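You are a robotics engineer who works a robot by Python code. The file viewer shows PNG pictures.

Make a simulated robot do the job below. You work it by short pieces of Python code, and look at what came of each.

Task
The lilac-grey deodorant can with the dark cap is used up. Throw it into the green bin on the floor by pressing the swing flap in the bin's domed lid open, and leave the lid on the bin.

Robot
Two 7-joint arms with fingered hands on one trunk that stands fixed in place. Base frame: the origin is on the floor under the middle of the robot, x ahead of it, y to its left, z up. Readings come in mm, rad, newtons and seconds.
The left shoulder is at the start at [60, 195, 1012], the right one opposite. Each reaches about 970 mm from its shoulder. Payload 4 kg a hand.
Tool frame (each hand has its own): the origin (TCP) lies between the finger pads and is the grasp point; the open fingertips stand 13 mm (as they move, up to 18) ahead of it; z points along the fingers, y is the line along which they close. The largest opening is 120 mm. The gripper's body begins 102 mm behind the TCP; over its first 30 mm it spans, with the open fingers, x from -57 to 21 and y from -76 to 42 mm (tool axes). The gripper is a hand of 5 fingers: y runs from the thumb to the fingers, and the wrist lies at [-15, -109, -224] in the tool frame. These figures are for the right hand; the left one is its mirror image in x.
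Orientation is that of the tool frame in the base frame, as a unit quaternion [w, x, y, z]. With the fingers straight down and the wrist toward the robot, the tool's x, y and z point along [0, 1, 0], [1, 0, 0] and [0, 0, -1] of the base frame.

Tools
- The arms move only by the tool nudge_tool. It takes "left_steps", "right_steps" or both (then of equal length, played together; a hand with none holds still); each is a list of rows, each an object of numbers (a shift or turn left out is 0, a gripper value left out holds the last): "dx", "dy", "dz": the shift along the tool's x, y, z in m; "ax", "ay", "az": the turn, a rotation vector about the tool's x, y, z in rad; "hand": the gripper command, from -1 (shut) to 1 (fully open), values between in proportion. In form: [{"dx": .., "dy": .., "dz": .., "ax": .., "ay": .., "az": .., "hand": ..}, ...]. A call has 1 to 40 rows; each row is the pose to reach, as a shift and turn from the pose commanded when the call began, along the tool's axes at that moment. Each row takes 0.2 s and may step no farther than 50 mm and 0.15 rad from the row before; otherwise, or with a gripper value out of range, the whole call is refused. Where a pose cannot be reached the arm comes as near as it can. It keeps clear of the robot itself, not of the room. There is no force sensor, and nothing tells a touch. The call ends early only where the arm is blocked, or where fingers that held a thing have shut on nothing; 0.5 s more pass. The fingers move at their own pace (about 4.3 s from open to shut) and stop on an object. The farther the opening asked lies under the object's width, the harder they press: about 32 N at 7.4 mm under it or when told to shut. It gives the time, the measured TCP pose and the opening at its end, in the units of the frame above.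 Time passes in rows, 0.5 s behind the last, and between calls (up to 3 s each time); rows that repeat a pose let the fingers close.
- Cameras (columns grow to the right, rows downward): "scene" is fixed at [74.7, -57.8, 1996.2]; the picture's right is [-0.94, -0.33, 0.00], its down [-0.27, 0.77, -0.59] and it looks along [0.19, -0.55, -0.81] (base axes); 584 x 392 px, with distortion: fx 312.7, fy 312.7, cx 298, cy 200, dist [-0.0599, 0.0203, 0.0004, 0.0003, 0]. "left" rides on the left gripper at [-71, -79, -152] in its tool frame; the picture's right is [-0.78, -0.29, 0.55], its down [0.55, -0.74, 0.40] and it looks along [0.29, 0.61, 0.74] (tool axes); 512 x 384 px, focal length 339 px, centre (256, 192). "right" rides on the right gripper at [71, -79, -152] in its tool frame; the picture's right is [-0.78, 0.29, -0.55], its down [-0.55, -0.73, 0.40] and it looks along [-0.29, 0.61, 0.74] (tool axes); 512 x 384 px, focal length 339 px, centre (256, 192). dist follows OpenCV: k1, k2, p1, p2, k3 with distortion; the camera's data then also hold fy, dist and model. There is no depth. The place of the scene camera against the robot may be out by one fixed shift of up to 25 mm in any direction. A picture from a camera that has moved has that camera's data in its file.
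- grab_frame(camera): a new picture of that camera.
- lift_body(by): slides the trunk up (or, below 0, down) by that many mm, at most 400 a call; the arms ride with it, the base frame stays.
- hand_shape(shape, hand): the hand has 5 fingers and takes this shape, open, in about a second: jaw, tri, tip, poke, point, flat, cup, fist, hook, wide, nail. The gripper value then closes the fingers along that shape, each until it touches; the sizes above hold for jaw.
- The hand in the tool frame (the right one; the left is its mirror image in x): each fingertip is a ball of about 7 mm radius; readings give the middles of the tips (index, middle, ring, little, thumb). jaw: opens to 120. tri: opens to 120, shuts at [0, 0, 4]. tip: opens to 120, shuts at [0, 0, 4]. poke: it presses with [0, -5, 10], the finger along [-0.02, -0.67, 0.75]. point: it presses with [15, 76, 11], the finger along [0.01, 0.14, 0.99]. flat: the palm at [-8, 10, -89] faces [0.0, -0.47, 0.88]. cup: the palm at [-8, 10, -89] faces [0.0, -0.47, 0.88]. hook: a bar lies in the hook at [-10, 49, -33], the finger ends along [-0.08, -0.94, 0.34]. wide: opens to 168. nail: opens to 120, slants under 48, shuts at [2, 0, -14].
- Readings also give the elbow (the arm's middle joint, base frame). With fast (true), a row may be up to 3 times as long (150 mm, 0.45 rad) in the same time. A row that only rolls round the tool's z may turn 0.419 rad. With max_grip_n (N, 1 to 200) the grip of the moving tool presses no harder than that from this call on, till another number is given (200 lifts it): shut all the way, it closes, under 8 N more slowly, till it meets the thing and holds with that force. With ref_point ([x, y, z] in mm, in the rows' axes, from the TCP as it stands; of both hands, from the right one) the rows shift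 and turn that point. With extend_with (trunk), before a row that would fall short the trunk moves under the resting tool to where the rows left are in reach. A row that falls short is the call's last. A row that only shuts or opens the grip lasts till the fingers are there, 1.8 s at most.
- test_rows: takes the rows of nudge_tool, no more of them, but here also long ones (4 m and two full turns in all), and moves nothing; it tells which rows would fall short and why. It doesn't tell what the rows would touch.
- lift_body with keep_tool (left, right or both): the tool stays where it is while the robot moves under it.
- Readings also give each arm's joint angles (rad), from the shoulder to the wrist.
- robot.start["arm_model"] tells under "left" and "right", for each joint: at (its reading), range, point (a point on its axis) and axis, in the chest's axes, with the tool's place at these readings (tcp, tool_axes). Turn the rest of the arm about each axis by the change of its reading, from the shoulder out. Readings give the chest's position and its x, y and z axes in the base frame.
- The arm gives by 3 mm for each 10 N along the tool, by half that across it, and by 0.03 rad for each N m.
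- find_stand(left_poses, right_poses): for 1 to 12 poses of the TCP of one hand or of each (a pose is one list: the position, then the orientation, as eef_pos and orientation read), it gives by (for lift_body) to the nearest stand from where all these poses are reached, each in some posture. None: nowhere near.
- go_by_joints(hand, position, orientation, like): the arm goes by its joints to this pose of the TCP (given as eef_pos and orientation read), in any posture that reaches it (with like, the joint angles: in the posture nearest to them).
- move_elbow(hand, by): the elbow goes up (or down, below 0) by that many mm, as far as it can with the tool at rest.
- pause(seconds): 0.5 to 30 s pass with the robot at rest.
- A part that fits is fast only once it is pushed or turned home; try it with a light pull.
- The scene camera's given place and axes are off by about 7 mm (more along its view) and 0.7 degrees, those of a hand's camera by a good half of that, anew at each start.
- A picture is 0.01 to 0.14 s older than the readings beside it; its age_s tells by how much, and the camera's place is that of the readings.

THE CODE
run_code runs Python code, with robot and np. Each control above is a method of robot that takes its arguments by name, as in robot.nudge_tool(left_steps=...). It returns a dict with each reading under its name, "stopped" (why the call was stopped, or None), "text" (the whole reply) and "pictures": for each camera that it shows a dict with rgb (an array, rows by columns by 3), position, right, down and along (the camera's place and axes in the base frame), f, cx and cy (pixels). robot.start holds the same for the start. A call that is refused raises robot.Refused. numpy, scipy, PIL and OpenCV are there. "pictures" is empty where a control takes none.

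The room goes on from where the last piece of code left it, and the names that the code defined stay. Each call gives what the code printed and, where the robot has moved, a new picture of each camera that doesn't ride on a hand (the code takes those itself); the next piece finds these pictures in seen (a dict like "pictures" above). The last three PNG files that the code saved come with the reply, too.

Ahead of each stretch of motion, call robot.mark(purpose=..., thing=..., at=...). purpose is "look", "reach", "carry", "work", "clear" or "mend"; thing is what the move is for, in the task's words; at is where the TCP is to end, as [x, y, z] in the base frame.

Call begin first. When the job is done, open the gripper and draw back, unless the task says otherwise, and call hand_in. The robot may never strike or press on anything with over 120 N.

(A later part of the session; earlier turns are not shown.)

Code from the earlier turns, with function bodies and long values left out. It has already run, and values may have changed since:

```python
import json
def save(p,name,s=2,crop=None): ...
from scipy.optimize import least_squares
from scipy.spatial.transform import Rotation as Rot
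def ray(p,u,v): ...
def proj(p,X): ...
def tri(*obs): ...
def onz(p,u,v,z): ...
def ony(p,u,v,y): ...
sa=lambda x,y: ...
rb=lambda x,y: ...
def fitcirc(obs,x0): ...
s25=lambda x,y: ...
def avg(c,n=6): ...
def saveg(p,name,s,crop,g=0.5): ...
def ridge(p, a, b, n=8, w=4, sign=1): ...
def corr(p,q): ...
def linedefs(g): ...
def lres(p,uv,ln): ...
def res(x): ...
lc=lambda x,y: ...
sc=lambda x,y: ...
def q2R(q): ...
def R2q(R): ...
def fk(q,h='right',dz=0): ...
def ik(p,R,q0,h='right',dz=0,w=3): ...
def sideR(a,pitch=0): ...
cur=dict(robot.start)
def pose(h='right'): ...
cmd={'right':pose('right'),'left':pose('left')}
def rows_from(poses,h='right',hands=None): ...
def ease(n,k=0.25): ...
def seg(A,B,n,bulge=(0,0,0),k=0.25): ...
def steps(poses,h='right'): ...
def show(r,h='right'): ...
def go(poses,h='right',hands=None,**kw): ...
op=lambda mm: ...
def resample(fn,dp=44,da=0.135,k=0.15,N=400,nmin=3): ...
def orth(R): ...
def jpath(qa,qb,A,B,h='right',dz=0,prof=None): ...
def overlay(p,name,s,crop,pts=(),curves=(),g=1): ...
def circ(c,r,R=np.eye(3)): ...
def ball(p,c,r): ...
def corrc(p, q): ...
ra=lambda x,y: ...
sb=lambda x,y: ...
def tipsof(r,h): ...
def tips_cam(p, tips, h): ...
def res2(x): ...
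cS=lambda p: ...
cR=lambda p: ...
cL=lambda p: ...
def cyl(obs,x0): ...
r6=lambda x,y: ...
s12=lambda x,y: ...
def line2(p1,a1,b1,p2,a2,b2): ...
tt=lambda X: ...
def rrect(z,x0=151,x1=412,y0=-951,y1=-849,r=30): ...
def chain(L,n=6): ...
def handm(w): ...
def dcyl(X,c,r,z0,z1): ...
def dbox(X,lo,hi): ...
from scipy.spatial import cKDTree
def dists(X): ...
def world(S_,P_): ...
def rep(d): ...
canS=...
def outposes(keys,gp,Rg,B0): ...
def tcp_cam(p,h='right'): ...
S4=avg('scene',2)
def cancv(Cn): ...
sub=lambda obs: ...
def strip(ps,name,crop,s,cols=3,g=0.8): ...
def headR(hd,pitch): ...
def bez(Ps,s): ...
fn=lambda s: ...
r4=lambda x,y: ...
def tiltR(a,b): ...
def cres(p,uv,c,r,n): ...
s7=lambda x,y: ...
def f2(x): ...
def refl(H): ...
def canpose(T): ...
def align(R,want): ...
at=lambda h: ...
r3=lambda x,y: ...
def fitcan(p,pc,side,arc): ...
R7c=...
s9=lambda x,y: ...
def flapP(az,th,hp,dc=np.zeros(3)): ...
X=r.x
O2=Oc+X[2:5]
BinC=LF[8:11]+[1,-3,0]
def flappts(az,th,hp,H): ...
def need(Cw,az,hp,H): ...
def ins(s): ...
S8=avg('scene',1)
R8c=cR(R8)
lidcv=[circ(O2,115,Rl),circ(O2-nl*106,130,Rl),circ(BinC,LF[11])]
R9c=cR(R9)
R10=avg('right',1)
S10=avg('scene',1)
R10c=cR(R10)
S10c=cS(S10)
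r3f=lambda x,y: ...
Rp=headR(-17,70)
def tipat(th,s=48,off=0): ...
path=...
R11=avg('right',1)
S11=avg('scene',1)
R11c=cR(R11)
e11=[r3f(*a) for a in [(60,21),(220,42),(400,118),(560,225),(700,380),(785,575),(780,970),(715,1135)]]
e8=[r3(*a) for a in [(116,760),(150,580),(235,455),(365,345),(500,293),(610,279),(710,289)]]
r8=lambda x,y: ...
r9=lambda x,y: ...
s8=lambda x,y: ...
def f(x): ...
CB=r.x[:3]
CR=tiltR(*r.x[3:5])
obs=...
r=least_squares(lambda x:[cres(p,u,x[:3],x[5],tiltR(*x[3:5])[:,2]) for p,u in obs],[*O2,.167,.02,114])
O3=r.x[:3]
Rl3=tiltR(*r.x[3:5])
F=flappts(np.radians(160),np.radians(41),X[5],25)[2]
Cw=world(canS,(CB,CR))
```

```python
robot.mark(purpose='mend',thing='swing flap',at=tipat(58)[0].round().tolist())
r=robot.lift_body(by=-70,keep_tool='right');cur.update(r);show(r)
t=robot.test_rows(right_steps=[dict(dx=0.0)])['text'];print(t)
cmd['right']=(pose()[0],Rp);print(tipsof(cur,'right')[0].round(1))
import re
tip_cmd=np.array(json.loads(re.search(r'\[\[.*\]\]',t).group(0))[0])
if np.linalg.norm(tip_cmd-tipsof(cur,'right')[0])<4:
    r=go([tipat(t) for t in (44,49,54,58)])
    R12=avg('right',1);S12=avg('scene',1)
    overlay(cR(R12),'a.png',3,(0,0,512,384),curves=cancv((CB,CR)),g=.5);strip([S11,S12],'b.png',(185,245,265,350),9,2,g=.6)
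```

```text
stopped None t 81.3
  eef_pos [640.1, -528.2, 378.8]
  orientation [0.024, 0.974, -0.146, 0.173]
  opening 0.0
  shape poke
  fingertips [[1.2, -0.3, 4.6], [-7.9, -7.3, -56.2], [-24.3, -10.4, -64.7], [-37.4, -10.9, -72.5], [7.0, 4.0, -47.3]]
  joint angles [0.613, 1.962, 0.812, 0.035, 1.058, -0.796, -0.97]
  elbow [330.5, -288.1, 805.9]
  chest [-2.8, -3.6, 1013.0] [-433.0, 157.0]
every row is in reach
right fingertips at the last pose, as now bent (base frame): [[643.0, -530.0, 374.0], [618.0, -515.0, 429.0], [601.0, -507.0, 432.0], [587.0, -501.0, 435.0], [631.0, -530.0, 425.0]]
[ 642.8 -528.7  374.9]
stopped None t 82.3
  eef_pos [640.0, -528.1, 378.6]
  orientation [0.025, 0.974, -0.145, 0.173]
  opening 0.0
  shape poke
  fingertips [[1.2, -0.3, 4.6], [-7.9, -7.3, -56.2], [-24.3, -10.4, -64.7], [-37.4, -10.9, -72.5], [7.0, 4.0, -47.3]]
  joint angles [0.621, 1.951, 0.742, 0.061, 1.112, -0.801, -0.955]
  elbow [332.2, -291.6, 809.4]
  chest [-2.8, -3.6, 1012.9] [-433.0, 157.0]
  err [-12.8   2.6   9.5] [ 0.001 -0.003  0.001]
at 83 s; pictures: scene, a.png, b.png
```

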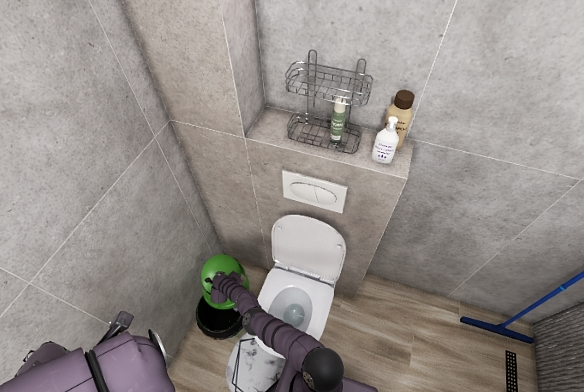

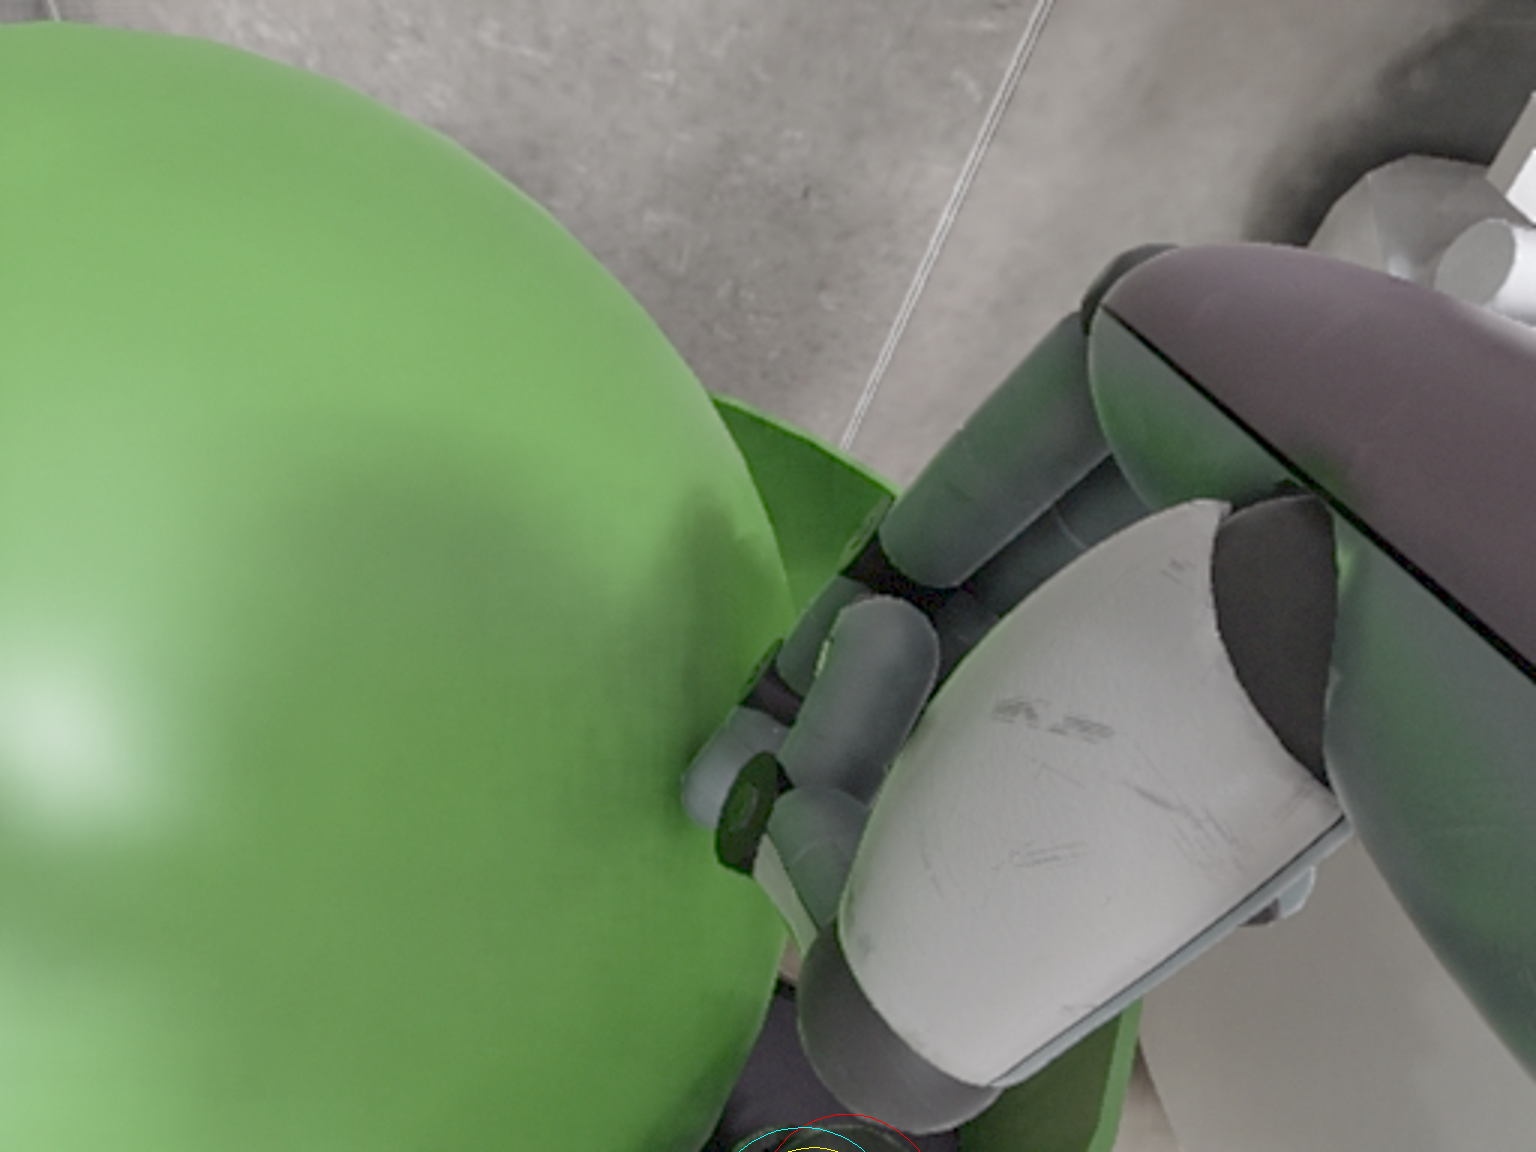

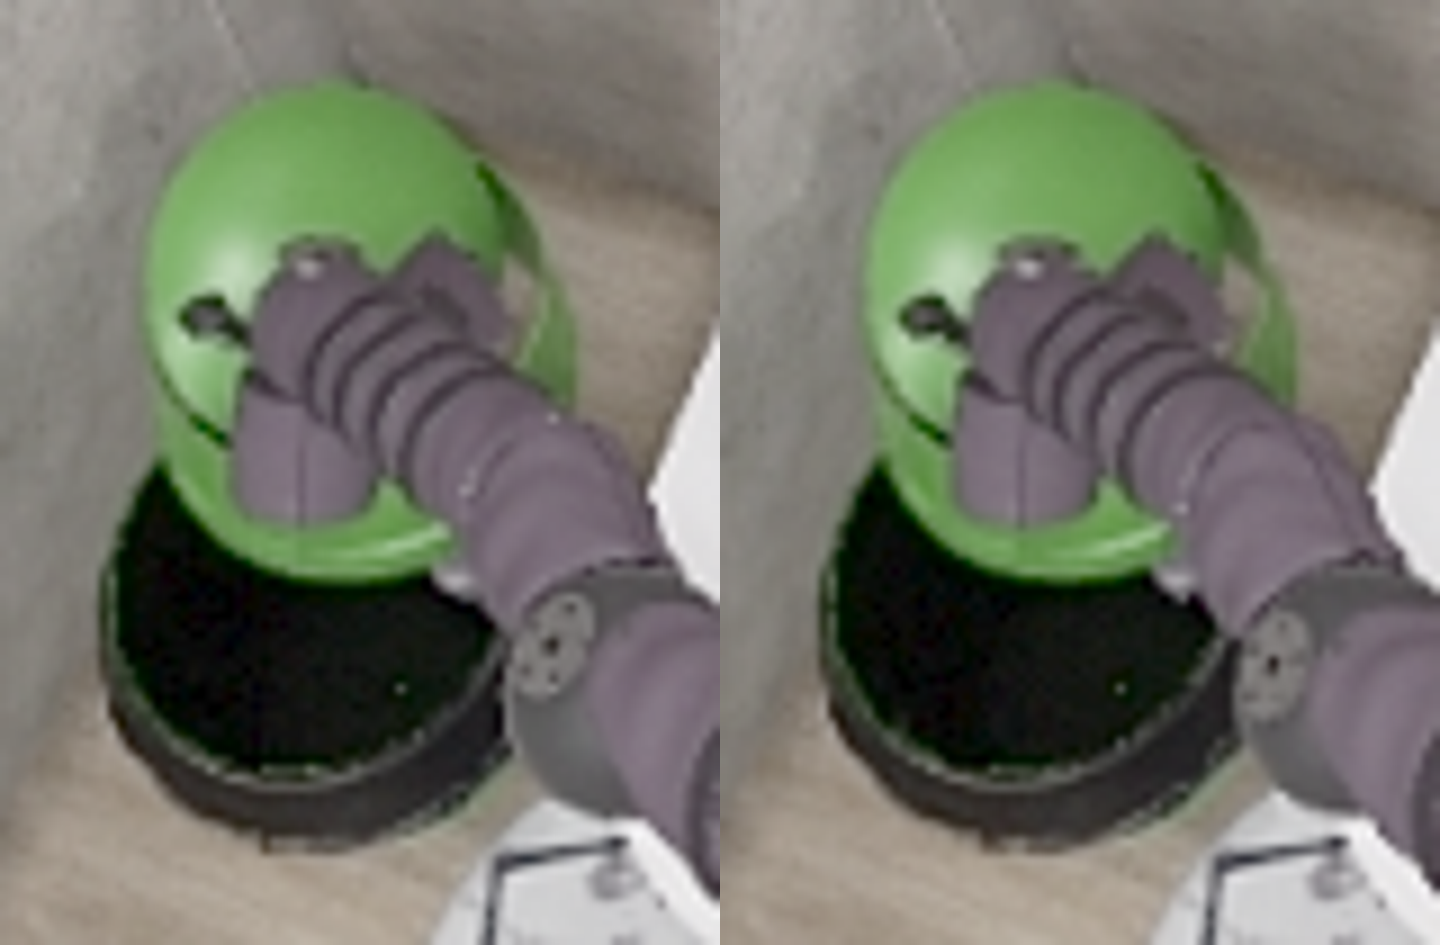

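```python
lidpts=cKDTree(np.vstack([chain(list(circ(O3-Rl3[:,2]*d,118+d*13/106,Rl3)),8) for d in np.arange(0,107,5)]))
def tipR(th,R):
    p,_=tipat(th);return p+Rp@np.array([0,-.3,4.8])-R@np.array([1,-.3,4.6]),R
cmd['right']=(pose()[0],Rp)
tip0=cmd['right'][0]+Rp@np.array([1,-.3,4.6])
path=[]
for hd,th in [(-14,None),(-9,41),(-3,45),(3,50),(8,55),(11,59),(12,61)]:
    R=headR(hd,70);path.append((tip0-R@np.array([1,-.3,4.6]),R) if th is None else tipR(th,R))
hm=handm(0);hm=hm[~((hm[:,2]>-40)&((hm[:,0]==-9)|(hm[:,0]==0)))]
print([p.round().tolist() for p,R in path],[(lidpts.query(world(hm,T)[:,:3])[0]-hm[:,3]).min().round() for T in path])
t=robot.test_rows(right_steps=rows_from(path))['text'];print(t)
if t.startswith('every row'):
    robot.mark(purpose='mend',thing='swing flap',at=path[-1][0].round().tolist())
    r=go(path)
    R13=avg('right',1);S13=avg('scene',1)
    overlay(cR(R13),'a.png',3,(0,0,512,384),curves=cancv((CB,CR)),g=.5);strip([S12,S13],'b.png',(185,245,265,350),9,2,g=.6)
```

```text
[[640.0, -528.0, 379.0], [642.0, -529.0, 379.0], [644.0, -530.0, 376.0], [647.0, -530.0, 373.0], [650.0, -531.0, 370.0], [653.0, -532.0, 368.0], [654.0, -532.0, 367.0]] [np.float64(27.0), np.float64(29.0), np.float64(28.0), np.float64(28.0), np.float64(28.0), np.float64(29.0), np.float64(30.0)]
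every row is in reach
right fingertips at the last pose, as now bent (base frame): [[658.0, -533.0, 363.0], [628.0, -532.0, 417.0], [609.0, -533.0, 420.0], [595.0, -535.0, 423.0], [647.0, -540.0, 414.0]]
stopped None t 87.8
  eef_pos [656.1, -532.7, 367.0]
  orientation [-0.017, 0.98, 0.103, 0.17]
  opening 0.0
  shape poke
  fingertips [[1.2, -0.3, 4.6], [-7.9, -7.3, -56.2], [-24.3, -10.4, -64.7], [-37.4, -10.9, -72.5], [7.0, 4.0, -47.3]]
  joint angles [0.784, 1.826, 0.592, 0.344, 1.066, -0.459, -1.171]
  elbow [310.9, -361.8, 825.0]
  chest [-2.9, -3.8, 1012.5] [-433.0, 157.0]
  err [ 2.  -0.5 -0.1] [-0.003  0.005 -0.   ]
at 88 s; pictures: scene, a.png, b.png
```

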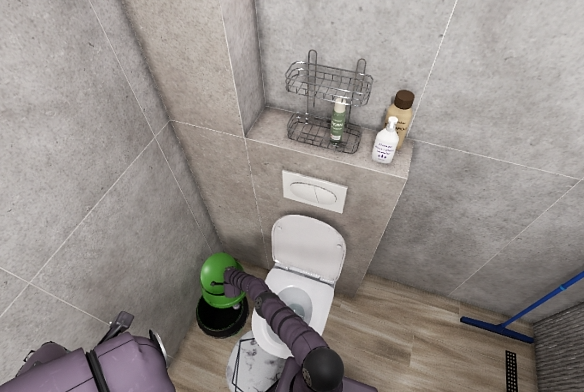

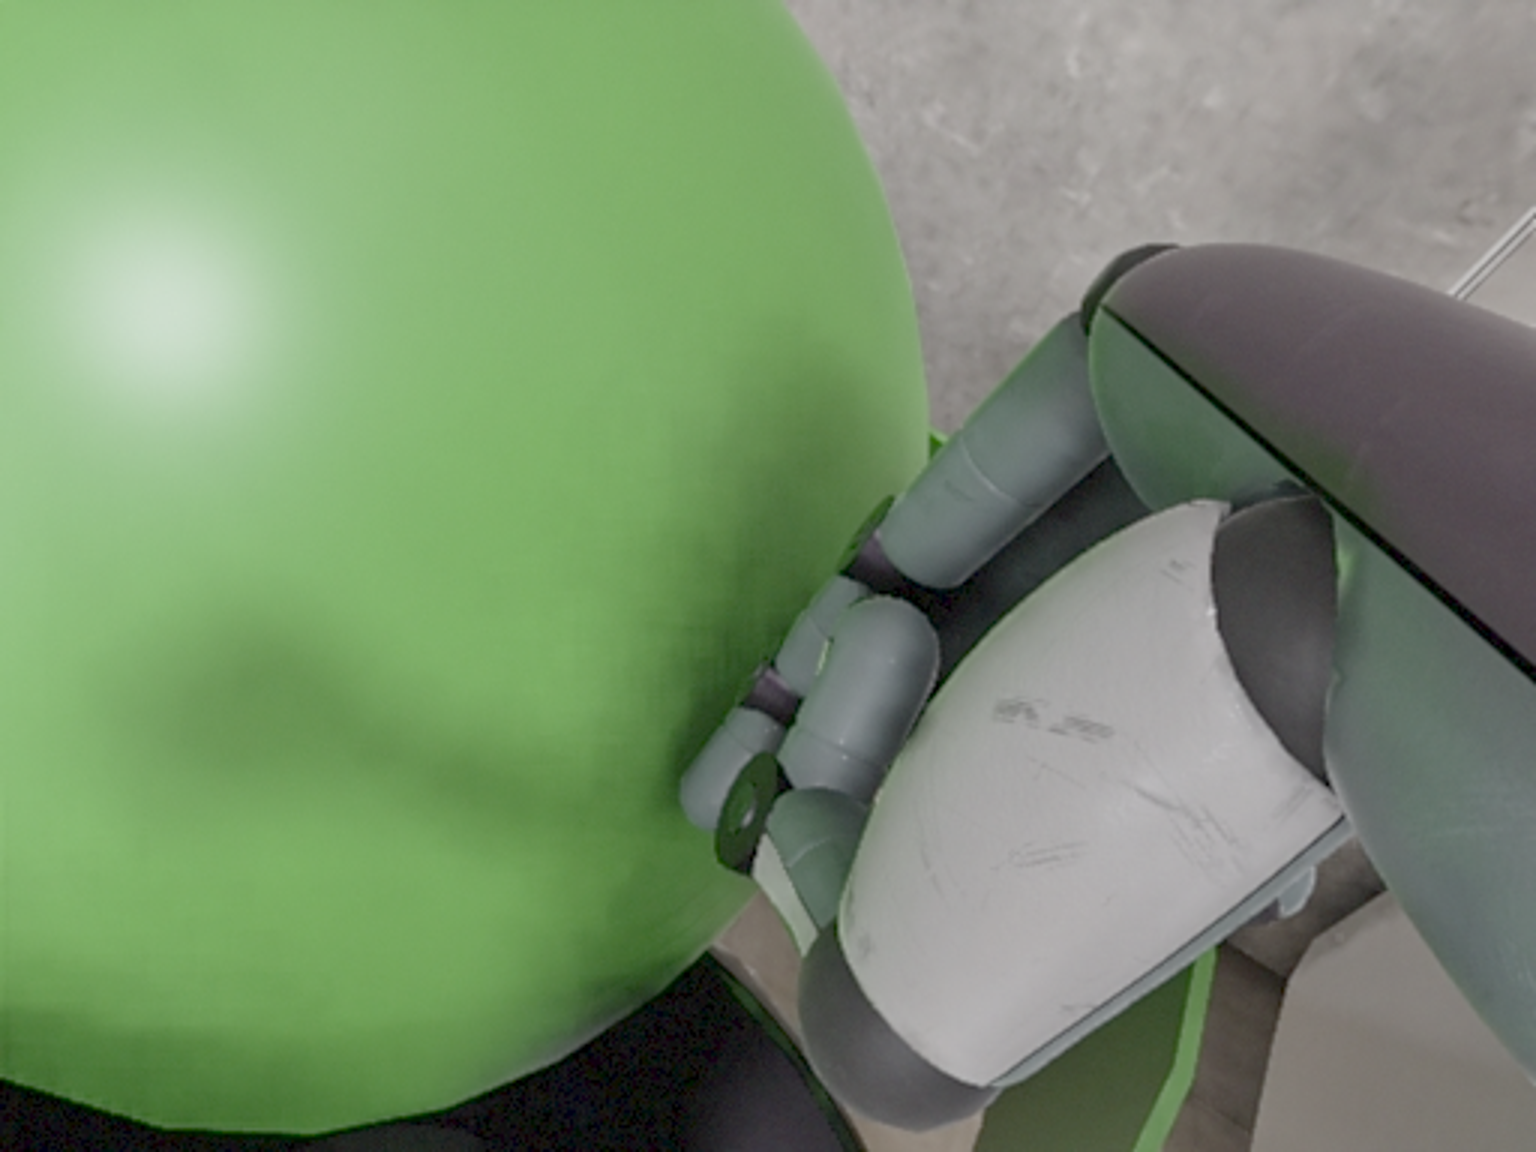

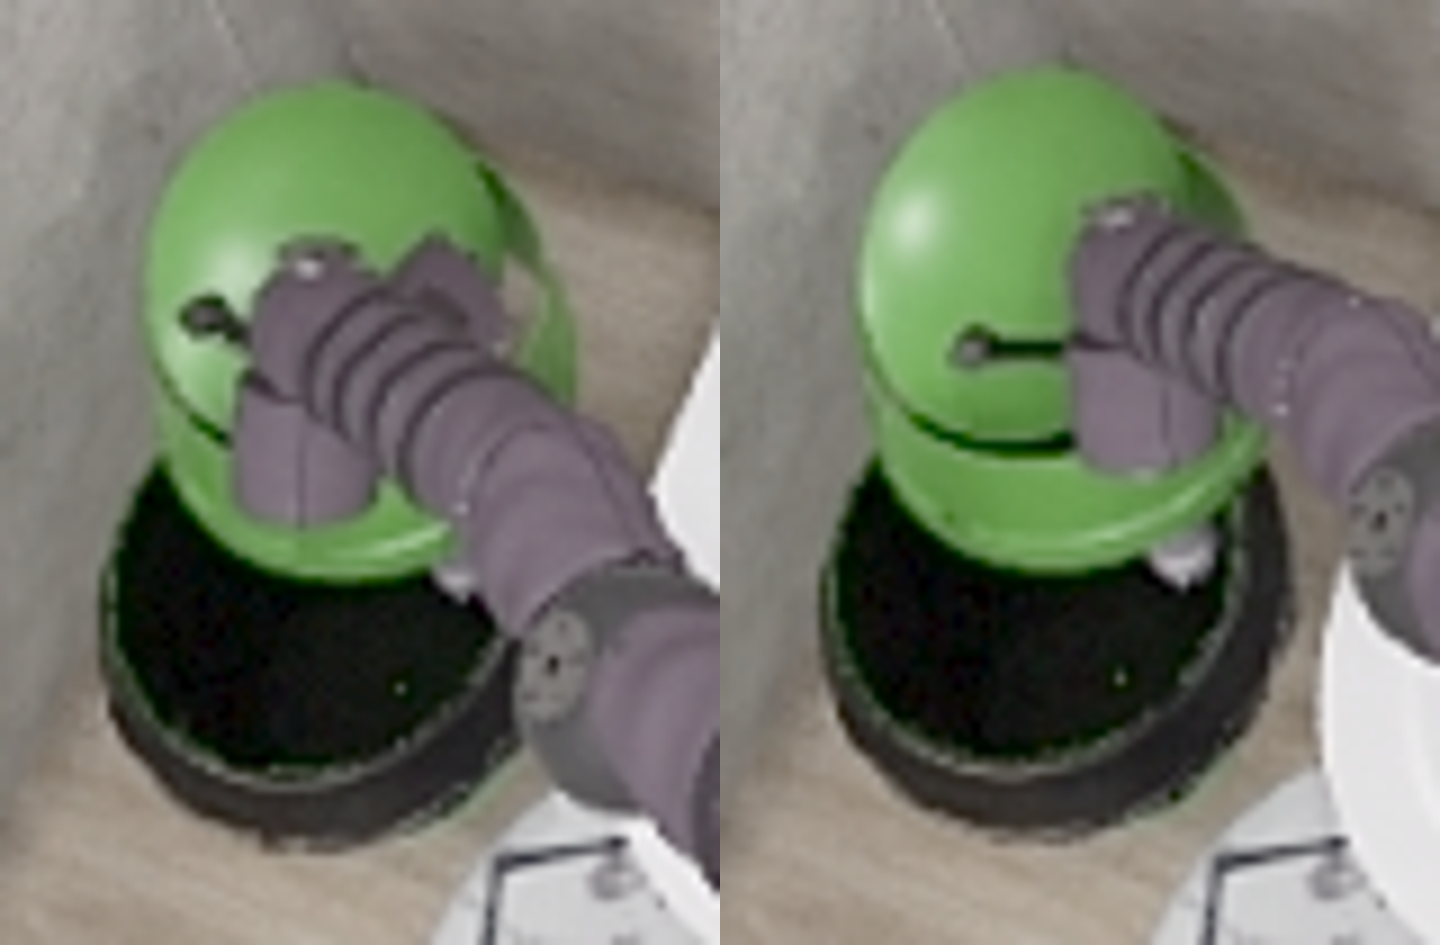

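```python
Rq=headR(40,88)
pq=np.array([596,-486,432.])
A=cmd['right'];rv=Rot.from_matrix(A[1].T@Rq).as_rotvec()
ctrl=[A[0],A[0]+[-28,8,30],pq]
path=resample(lambda s:(bez(ctrl,s),A[1]@Rot.from_rotvec(rv*s).as_matrix()),dp=20,k=0.25)
print(len(path),[(lidpts.query(world(hm,T)[:,:3])[0]-hm[:,3]).min().round() for T in path])
q=np.array(cur['right_joint angles']);es=[]
for T in path: q,e=ik(*T,q);es.append(round(e,1))
print(es,q.round(2))
robot.mark(purpose='mend',thing='lilac-grey deodorant can',at=pq.tolist())
r=go(path)
R14=avg('right',1);S14=avg('scene',1);R14c=cR(R14);S14c=cS(S14)
overlay(R14c,'a.png',3,(0,0,512,384),curves=cancv((CB,CR))+[circ(O3,119,Rl3)],g=.5);strip([S13,S14],'b.png',(185,245,265,350),9,2,g=.6);saveg(R14,'c.png',6,(60,200,260,384),.45)
```

```text
7 [np.float64(32.0), np.float64(37.0), np.float64(42.0), np.float64(51.0), np.float64(45.0), np.float64(42.0), np.float64(42.0)]
[np.float64(0.0), np.float64(0.0), np.float64(0.0), np.float64(0.0), np.float64(0.0), np.float64(0.0), np.float64(0.0)] [ 0.81  1.4   0.38  1.11  0.92 -0.58 -1.22]
stopped None t 90.1
  eef_pos [597.4, -487.8, 431.3]
  orientation [-0.005, 0.94, 0.341, 0.017]
  opening 0.0
  shape poke
  fingertips [[1.4, 0.1, 4.0], [-7.9, -7.3, -56.2], [-24.3, -10.4, -64.7], [-37.4, -10.9, -72.5], [7.0, 4.0, -47.3]]
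  joint angles [0.799, 1.407, 0.37, 1.093, 0.934, -0.574, -1.223]
  elbow [314.7, -433.2, 947.8]
  chest [-2.9, -3.9, 1012.5] [-433.0, 157.0]
  err [ 1.4 -1.8 -0.7] [-0.001 -0.002 -0.002]
at 90 s; pictures: scene, a.png, b.png, c.png
```

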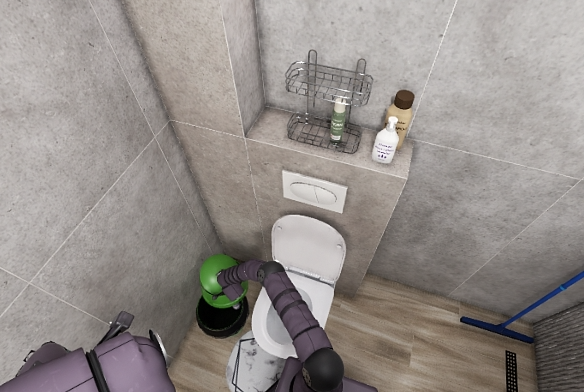

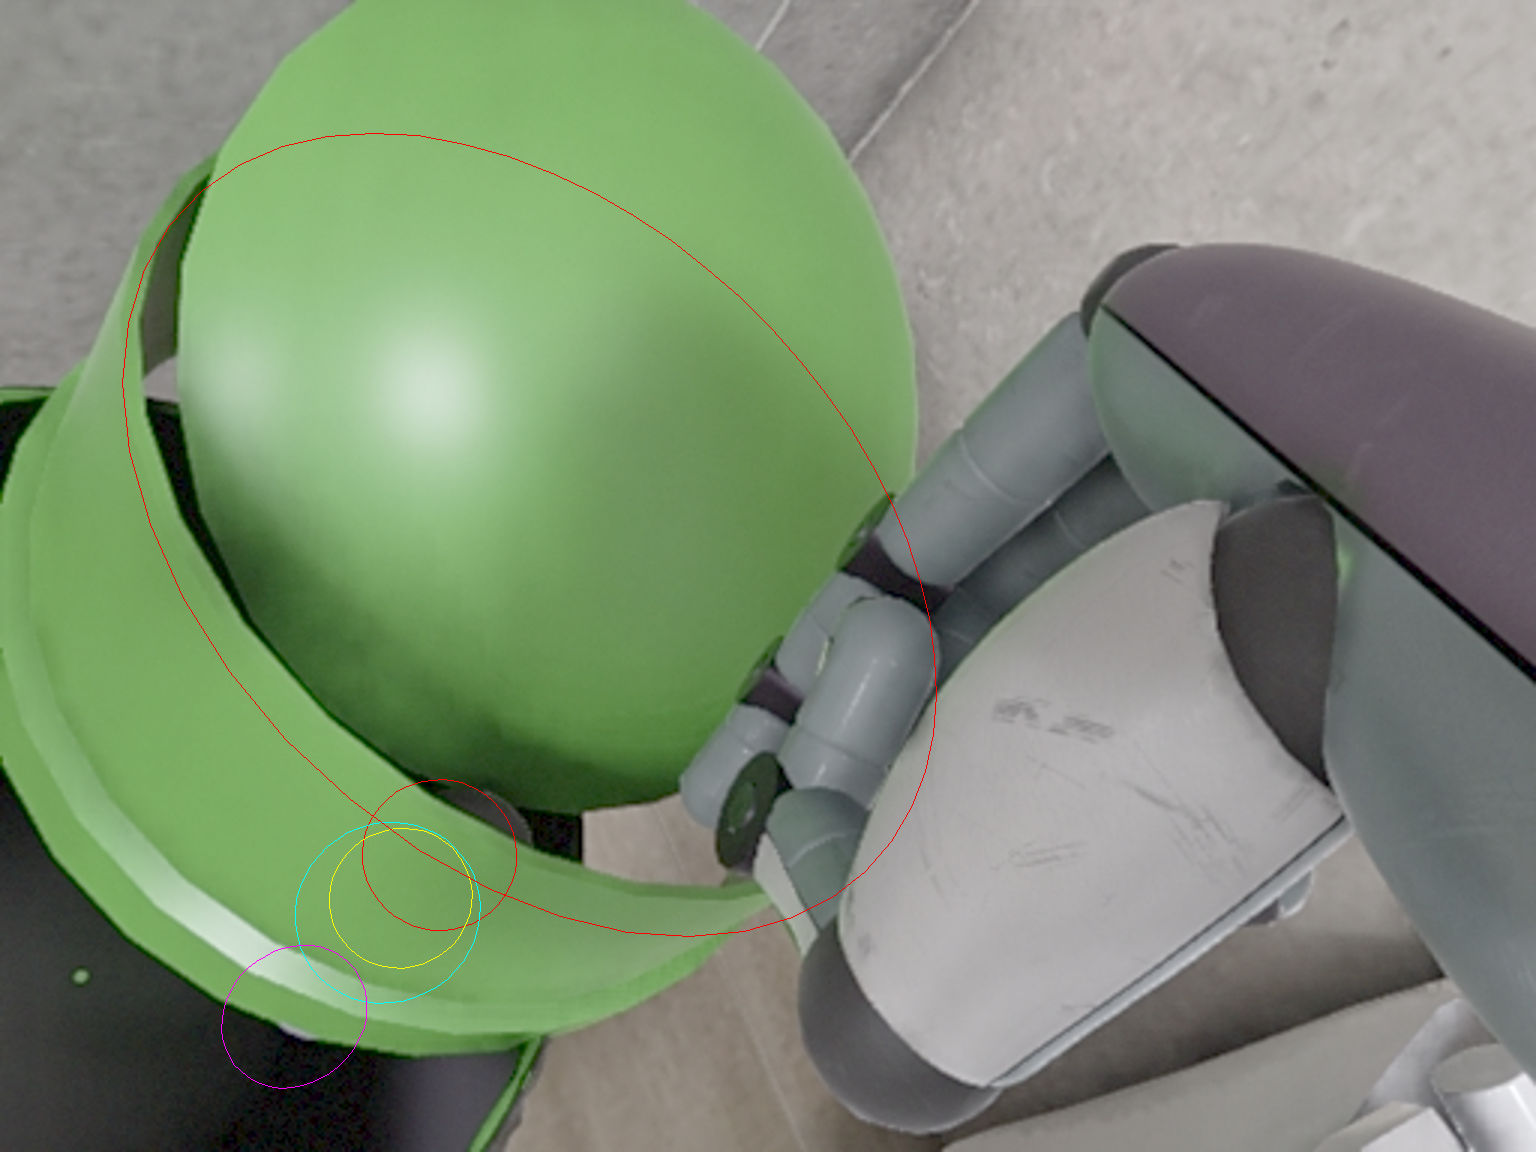

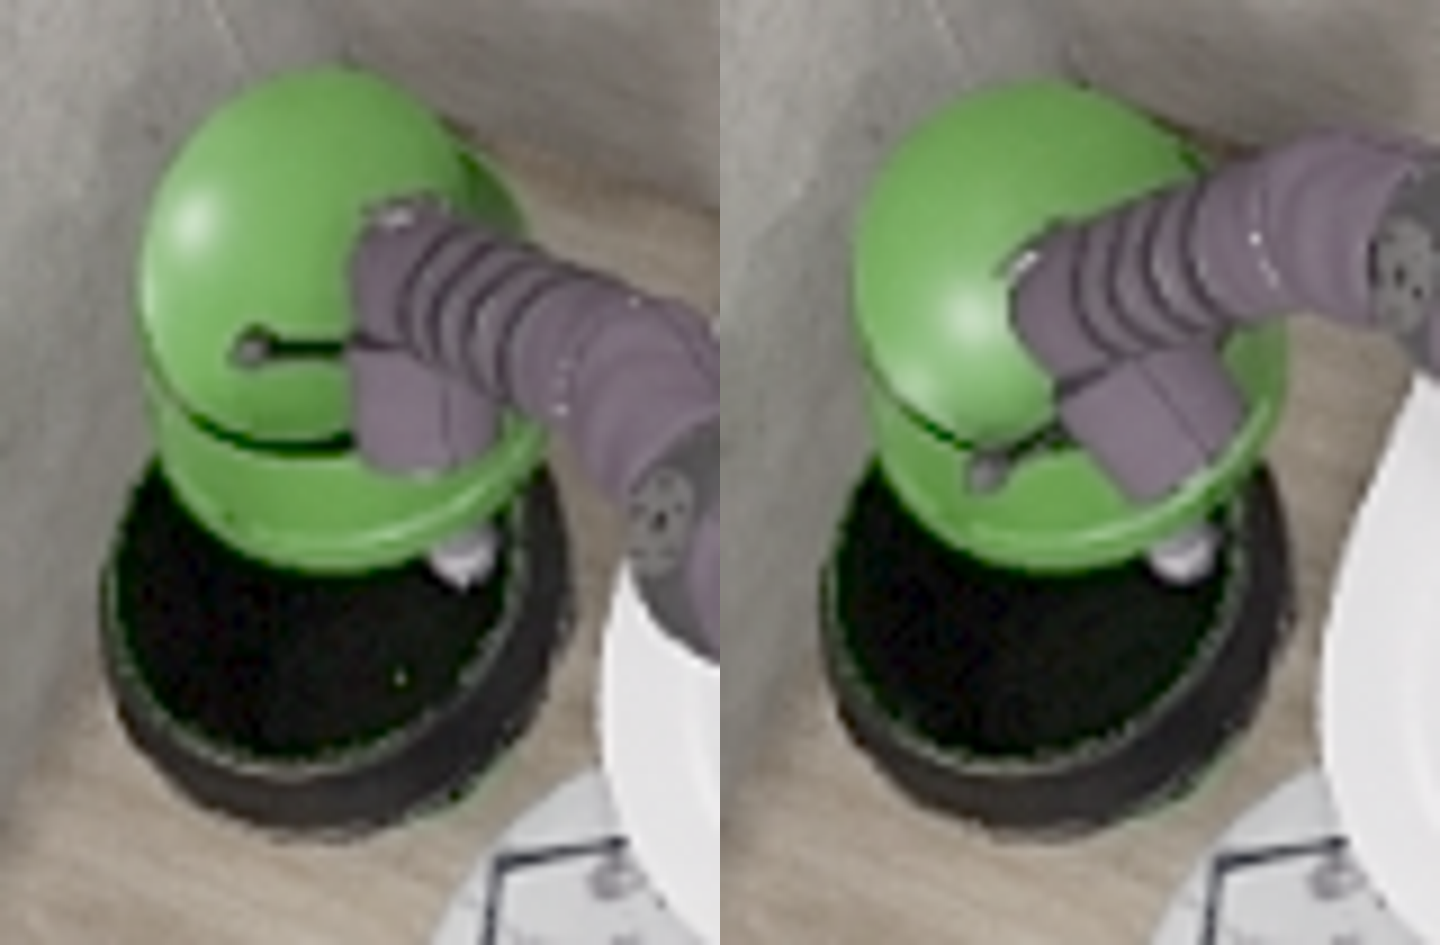

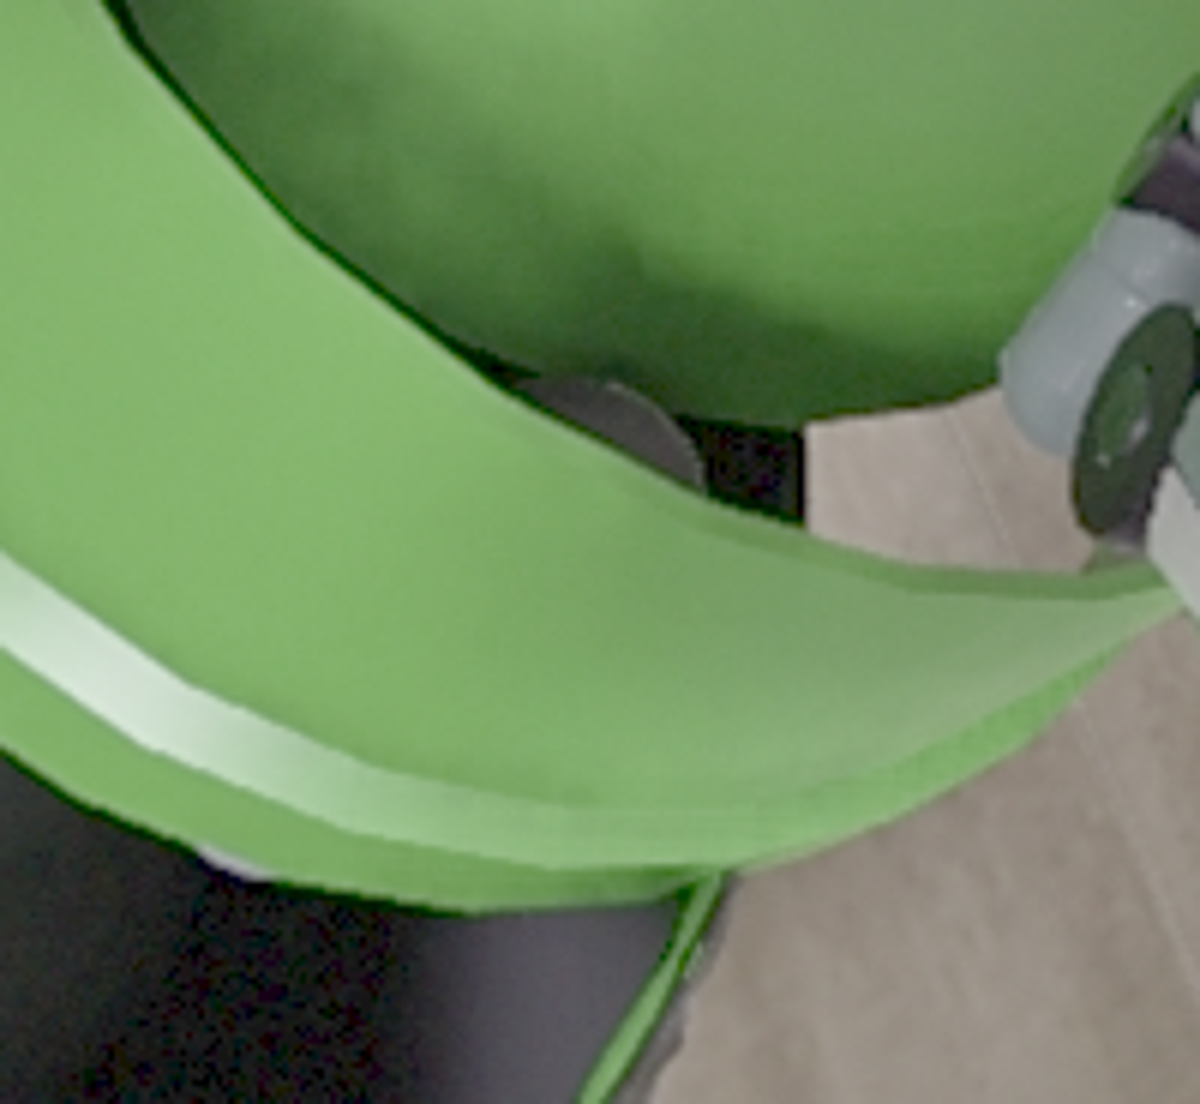

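```python
top14=[r3f(*u) for u in [(205,178),(160,245),(139,320),(143,410),(180,520),(247,628),(328,718),(430,795),(530,848),(630,882),(720,887)]]
low14=[r3f(*u) for u in [(50,400),(8,470),(3,765),(55,855),(130,935),(220,1000),(325,1043),(415,1056),(520,1050),(610,1018),(695,968)]]
bin14=[r3f(*u) for u in [(530,1045),(510,1095),(480,1145),(5,395),(45,393)]]
lowS14=[s9(*u) for u in [(885,465),(940,538),(1050,574),(1150,548),(1230,497),(1285,400)]]
binS14=[s9(*u) for u in [(830,600),(860,695),(930,750),(1020,764),(1120,733),(1200,655),(1234,560),(855,500)]]
up=np.array([0,0,1.])
def f(x):
    c=x[:3];n=tiltR(*x[3:5])[:,2];c2=c-n*x[6]
    return [cres(R14c,u,c,x[5],n) for u in top14]+[cres(R14c,u,c2,x[7],n) for u in low14]+[cres(S14c,u,c2,x[7],n)/3 for u in lowS14]+[cres(R14c,u,x[8:11],126,up) for u in bin14]+[cres(S14c,u,x[8:11],126,up)/3 for u in binS14]+[(x[5]-115)/2]
r=least_squares(f,[*O3,.19,.03,116,106,131,*BinC]);L14=r.x;print(L14.round(3),r.fun.round(1))
O4=L14[:3];Rl4=tiltR(*L14[3:5])
# earlier lid pose with the same radius
r=least_squares(lambda x:[cres(p,u,x[:3],L14[5],tiltR(*x[3:5])[:,2]) for p,u in obs],[*O2,.167,.02]);print('before',r.x.round(3),r.fun.round(1));sh=O4-r.x[:3];print('shift',sh)
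c6=lambda x,y:(60+x/6-.5,200+y/6-.5)
def f(x):
    b=x[:3];a=tiltR(*x[3:5])[:,2];b0=b-np.r_[x[5:7],0]
    o=[cres(R11c,r8(*u),b0+a*167,15.5,a) for u in [(525,745),(590,710),(670,698),(750,712),(808,747)]]
    o+=[cres(R11c,r8(*u),b0+a*126,22.5,a) for u in [(370,745),(420,708),(500,690),(560,692)]]
    o+=[cres(R10c,r9(*u),b0,22.5,a) for u in [(335,805),(370,830),(420,838),(480,815),(530,765),(547,705)]]
    o+=[cres(S10c,s8(*u),b0,22.5,a)/3 for u in [(862,235),(890,255),(920,235)]]
    o+=[cres(R14c,c6(*u),b+a*167,15.5,a) for u in [(600,380),(650,395),(685,430),(705,485)]]
    o+=[cres(R14c,c6(*u),b,22.5,a) for u in [(200,852),(235,876),(275,882)]]
    o+=[cres(S14c,s9(*u),b,22.5,a)/3 for u in [(1148,562),(1180,586),(1215,555)]]
    return o+list((x[5:7]-sh[:2])/3)
r=least_squares(f,[600,-465,170,.05,.05,3,-6]);print(r.x.round(3),r.fun.round(1));CB=r.x[:3];CR=tiltR(*r.x[3:5])
for h in (0,60,100,126,169):
    p=CB+CR[:,2]*h;L=Rl4.T@(p-O4);print(h,p.round(),'lid frame r,z',np.hypot(*L[:2]).round(),L[2].round(),'bin r',np.hypot(*(p-L14[8:11])[:2]).round())
print('dot',tri((R14c,*r3f(81,976)),(cS(S13),*s9(1120,678))))
fe=[r3f(*u) for u in [(355,3),(285,62),(220,155),(183,270),(180,400),(205,530),(570,812),(670,800),(915,450),(908,320),(858,175),(770,55)]]
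r=least_squares(lambda x:[cres(R14c,u,x[:3],110.5,tiltR(*x[3:5])[:,2]) for u in fe],[*O4,0,-.5]);print('flap',r.x.round(2),r.fun.round(1));nf=Rl4.T@tiltR(*r.x[3:5])[:,2];print(np.degrees([np.arctan2(nf[1],nf[0]),np.arccos(nf[2])]),Rl4.T@(r.x[:3]-O4));F14=r.x
overlay(R14c,'a.png',3,(0,0,512,384),curves=cancv((CB,CR))+[circ(O4,L14[5],Rl4),circ(O4-Rl4[:,2]*L14[6],L14[7],Rl4),circ(L14[8:11],126),circ(F14[:3],110.5,tiltR(*F14[3:5]))],g=.5)
```

```text
[ 688.867 -541.251  379.98     0.134    0.02   115.011  105.951  132.908  658.23  -412.039  281.258] [-0.7 -0.1  0.5  0.6  0.3 -0.2 -0.3 -0.7 -0.4  0.6  0.5  0.7 -0.6 -0.1 -0.2 -0.3  0.2  0.5 -0.  -0.1 -1.   0.7 -0.5  0.5  1.2 -0.1  0.3 -0.5 -0.9
  0.5  0.9 -0.5  0.   0.1  0.7  0.2 -0.4 -0.8 -1.4 -2.  -1.4  0. ]
before [ 679.467 -538.017  367.243    0.171    0.065] [ 1.2 -1.  -2.1 -0.4  0.2  1.2  0.4 -0.4 -0.1 -1.7 -0.2 -0.   1.   1.1  0.9  0.4  1.1 -0.5 -0.7  0.9  1.5]
shift [ 9.3999152  -3.2337801  12.73670859]
[ 606.492 -470.143  163.989    0.041    0.044    8.363  -10.977] [ 0.8 -0.1 -0.6 -0.3 -0.1  0.7  0.6 -0.3 -0.7 -0.8  0.1  0.8  0.3  0.6  1.   1.7 -0.3 -1.8 -1.2 -0.1  0.4  0.8 -1.2 -0.1  0.3  1.3  0.6 -1.2 -0.3
 -2.6]
0 [ 606. -470.  164.] lid frame r,z 88.0 -225.0 bin r 78.0
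60 [ 609. -473.  224.] lid frame r,z 90.0 -165.0 bin r 78.0
100 [ 611. -474.  264.] lid frame r,z 91.0 -126.0 bin r 78.0
126 [ 612. -475.  290.] lid frame r,z 92.0 -100.0 bin r 78.0
169 [ 614. -477.  333.] lid frame r,z 93.0 -57.0 bin r 79.0
dot (array([ 655. , -408.3,   12.7]), [0.7, 0.7])
flap [ 700.01 -546.17  379.56   -0.02   -0.53] [-0.2 -0.2  0.2  0.2 -0.3  0.4 -0.7  0.6  0.1 -0.2 -0.2  0.4]
[165.93593901  32.46872546] [11.14123854 -4.91356758  0.4623304 ]
at 90 s; pictures: a.png
```

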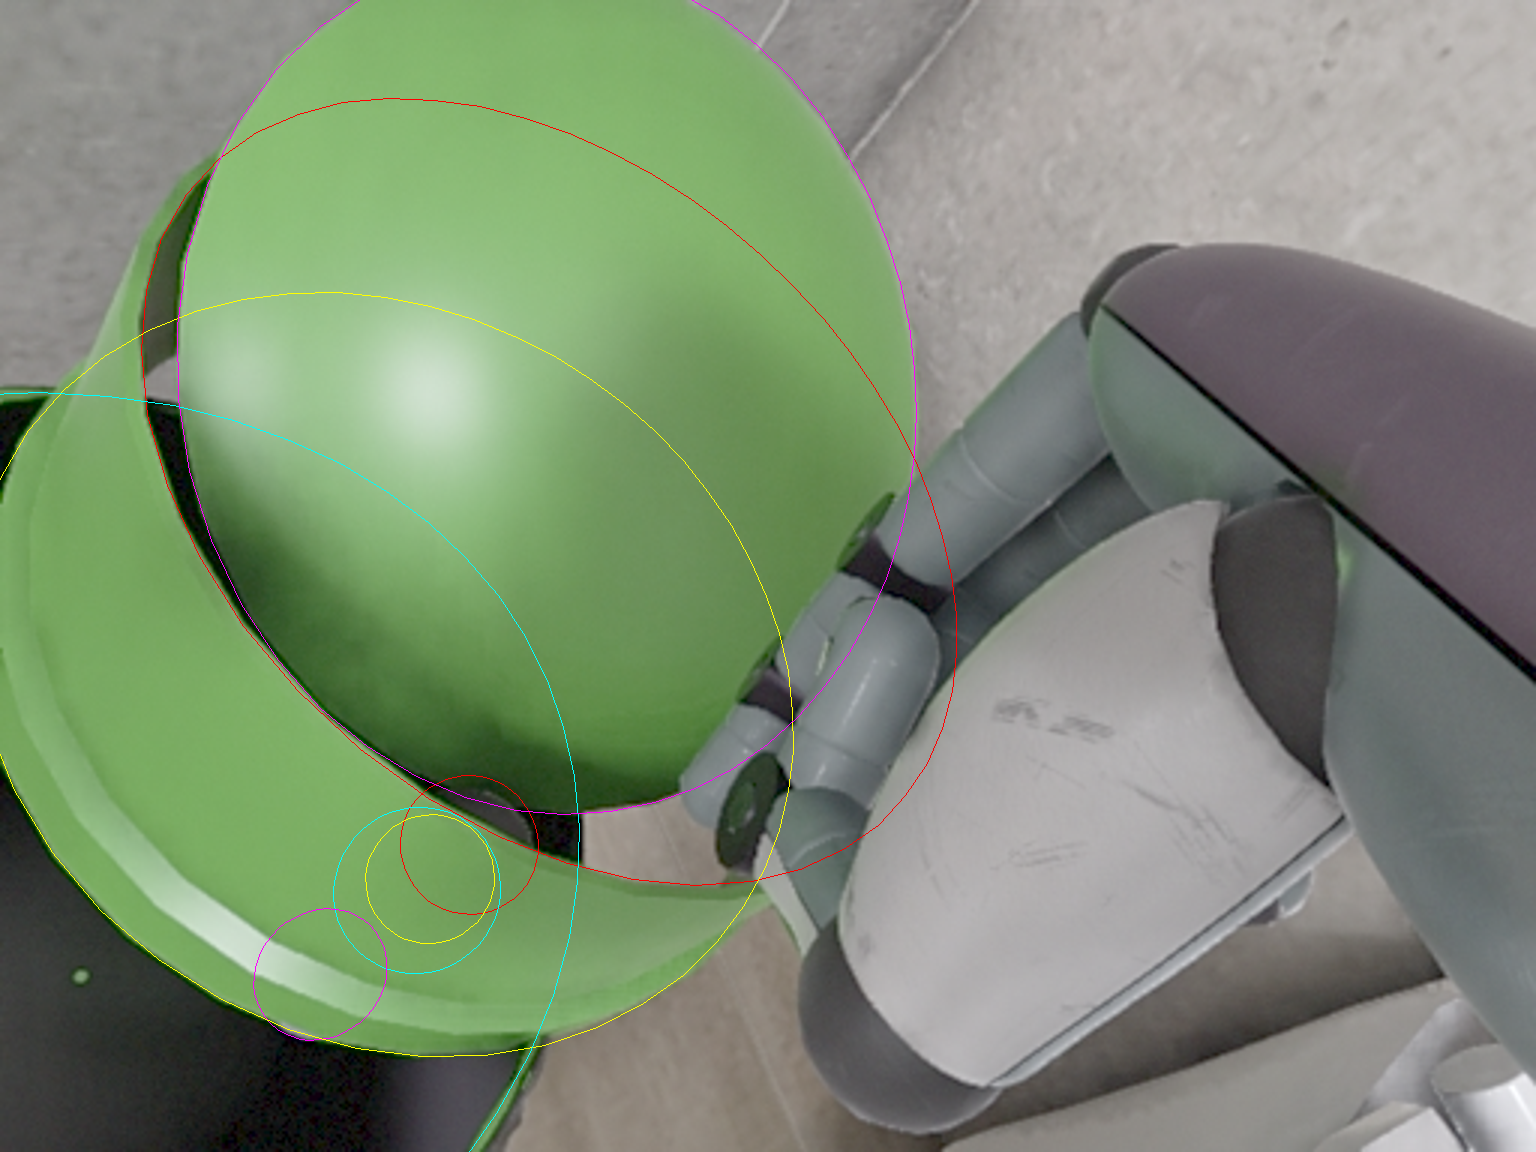

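```python
n4=Rl4[:,2];Bin4=L14[8:11]
def pokem():
    S_=chain([(1.2,0,4.3,7),(5,15,-12,9),(8,35,-40,10),(8,30,-97,13),(0,0,-140,18)])
    for x,o in ((-9,0),(-27,-3),(-45,-9)): S_+=chain([(x,-9,-58+o,7),(x,-4,-41+o,9),(x,26,-42+o,10),(x,30,-97+o,13),(x,0,-140,16)])
    S_+=chain([(7,4,-47,8),(9,-22,-38,10),(5,-41,-62,14),(0,-30,-110,21)])
    return np.array(S_+[(71,-79,-152,25)]+chain([(-15,-25,-150,40),(-15,-109,-224,50)]))
pm=pokem();ball_t=np.array([1.2,0,4.3])
def dlid(Xw):
    L=(Xw[:,:3]-O4)@Rl4;r_=np.hypot(L[:,0],L[:,1]);z=np.clip(L[:,2],-106,0)
    return np.hypot(r_-(116.5-z*0.11),L[:,2]-z)-1.5-Xw[:,3]
def flap4(th):
    az=np.radians(165);ax=Rl4@np.array([-np.sin(az),np.cos(az),0]);Rf=Rot.from_rotvec(ax*np.radians(th)).as_matrix();c=O4+n4*23-Rf@n4*23;Rf=Rf@Rl4
    return np.vstack([chain(list(circ(c+Rf[:,2]*25*(1-(s/111)**2),s,Rf)),5) for s in np.linspace(2,111,28)])
FT=cKDTree(flap4(54))
def pR(v): return Rot.from_rotvec([np.radians(v[1]),np.radians(v[2]),0]).as_matrix()@headR(v[0],90)
def clr(b,v):
    R=pR(v);Xw=world(pm,(b-R@ball_t,R));return dlid(Xw).min(),(FT.query(Xw[:,:3])[0]-Xw[:,3]).min()
def bpos(az,r_,z=320):
    c=O4-n4*60;p=c+Rl4@np.array([r_*np.cos(np.radians(az)),r_*np.sin(np.radians(az)),0]);return p+n4*(z-p[2])/n4[2]
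L=Rl4.T@(CB+CR[:,2]*160-O4);print('cap az',np.degrees(np.arctan2(L[1],L[0])))
for az in (120,140,162):
    b=bpos(az,92);best=[]
    for hd in range(0,151,15):
        sc_=[(min(clr(b,(hd,a1,a2))),hd,a1,a2) for a1 in range(-20,51,7) for a2 in range(-20,51,7)];best.append(max(sc_))
    print(az,b.round(),[(round(a),b_,c,d) for a,b_,c,d in best])
```

```text
cap az 142.7798768925787
120 [ 642. -453.  320.] [(-3, 0, 43, -6), (-6, 15, 36, -6), (-8, 30, 43, -6), (-9, 45, -20, 15), (-9, 60, -6, -20), (-9, 75, 29, 1), (-9, 90, 29, -6), (-9, 105, 22, -6), (-8, 120, 22, -13), (-5, 135, 15, -13), (-2, 150, 29, -20)]
140 [ 617. -473.  320.] [(0, 0, 22, 22), (0, 15, 29, 15), (-2, 30, 36, 8), (-6, 45, 36, 8), (-6, 60, 36, 8), (-5, 75, 22, 15), (-7, 90, 15, 15), (-9, 105, 1, 15), (-8, 120, 8, 8), (-5, 135, 15, 1), (-1, 150, 15, 1)]
162 [ 600. -504.  320.] [(-1, 0, -6, 36), (1, 15, 15, 29), (-1, 30, 1, 29), (-1, 45, 15, 22), (-2, 60, 29, 15), (-2, 75, 15, 22), (-3, 90, 8, 22), (-6, 105, -6, 22), (-7, 120, 1, 15), (-5, 135, -20, 15), (-1, 150, 1, 8)]
at 90 s; pictures: none, as the robot has not moved
```

```python
def pointm():
    S_=chain([(15,75,4,7),(15,72,-17,9),(13,62,-46,10),(8,30,-97,13),(0,0,-140,18)])
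    for x,o in ((-9,0),(-27,-3),(-45,-9)): S_+=chain([(x,-9,-58+o,7),(x,-4,-41+o,9),(x,26,-42+o,10),(x,30,-97+o,13),(x,0,-140,16)])
    S_+=chain([(7,10,-30,8),(9,-16,-30,10),(5,-34,-60,14),(0,-26,-110,21)])
    return np.array(S_+[(71,-79,-152,25)]+chain([(-15,-25,-150,40),(-15,-109,-224,50)]))
pm=pointm();ball_t=np.array([15,75,4.])
def pR(v): return Rot.from_rotvec([np.radians(v[1]),np.radians(v[2]),0]).as_matrix()@headR(v[0],90)@Rot.from_rotvec([np.radians(22),0,0]).as_matrix()
print(pR((0,0,0))@np.array([0,.375,.927]))
for az in (122,140,162):
    b=bpos(az,94,322);best=[]
    for hd in range(-60,181,20):
        sc_=[(min(clr(b,(hd,a1,a2))),hd,a1,a2) for a1 in range(-30,51,5) for a2 in range(-30,51,5)];best.append(max(sc_))
    print(az,b.round(),[(round(a),b_,c,d) for a,b_,c,d in best])
```

```text
[ 0.         -0.00043363 -0.99997691]
122 [ 638. -453.  322.] [(6, -60, 50, -15), (4, -40, 50, -5), (4, -20, 40, 10), (6, 0, 40, 20), (4, 20, 40, 20), (3, 40, 35, 20), (2, 60, 35, 20), (1, 80, 15, 25), (1, 100, -5, 25), (5, 120, -5, 15), (4, 140, 0, 0), (3, 160, 20, -20), (3, 180, 30, -30)]
140 [ 616. -472.  322.] [(10, -60, 45, -5), (6, -40, 50, 0), (4, -20, 45, 10), (8, 0, 35, 25), (9, 20, 35, 30), (8, 40, 35, 30), (7, 60, 30, 30), (5, 80, 10, 35), (3, 100, -5, 30), (7, 120, -15, 25), (7, 140, -5, 10), (5, 160, 10, -5), (6, 180, 15, -10)]
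162 [ 598. -504.  322.] [(12, -60, 30, 5), (10, -40, 45, 5), (8, -20, 40, 15), (9, 0, 35, 25), (14, 20, 25, 35), (10, 40, 25, 35), (9, 60, 15, 40), (10, 80, 5, 40), (6, 100, -10, 35), (7, 120, -10, 25), (12, 140, -25, 20), (9, 160, -10, 5), (7, 180, 0, 0)]
at 90 s; pictures: none, as the robot has not moved
```

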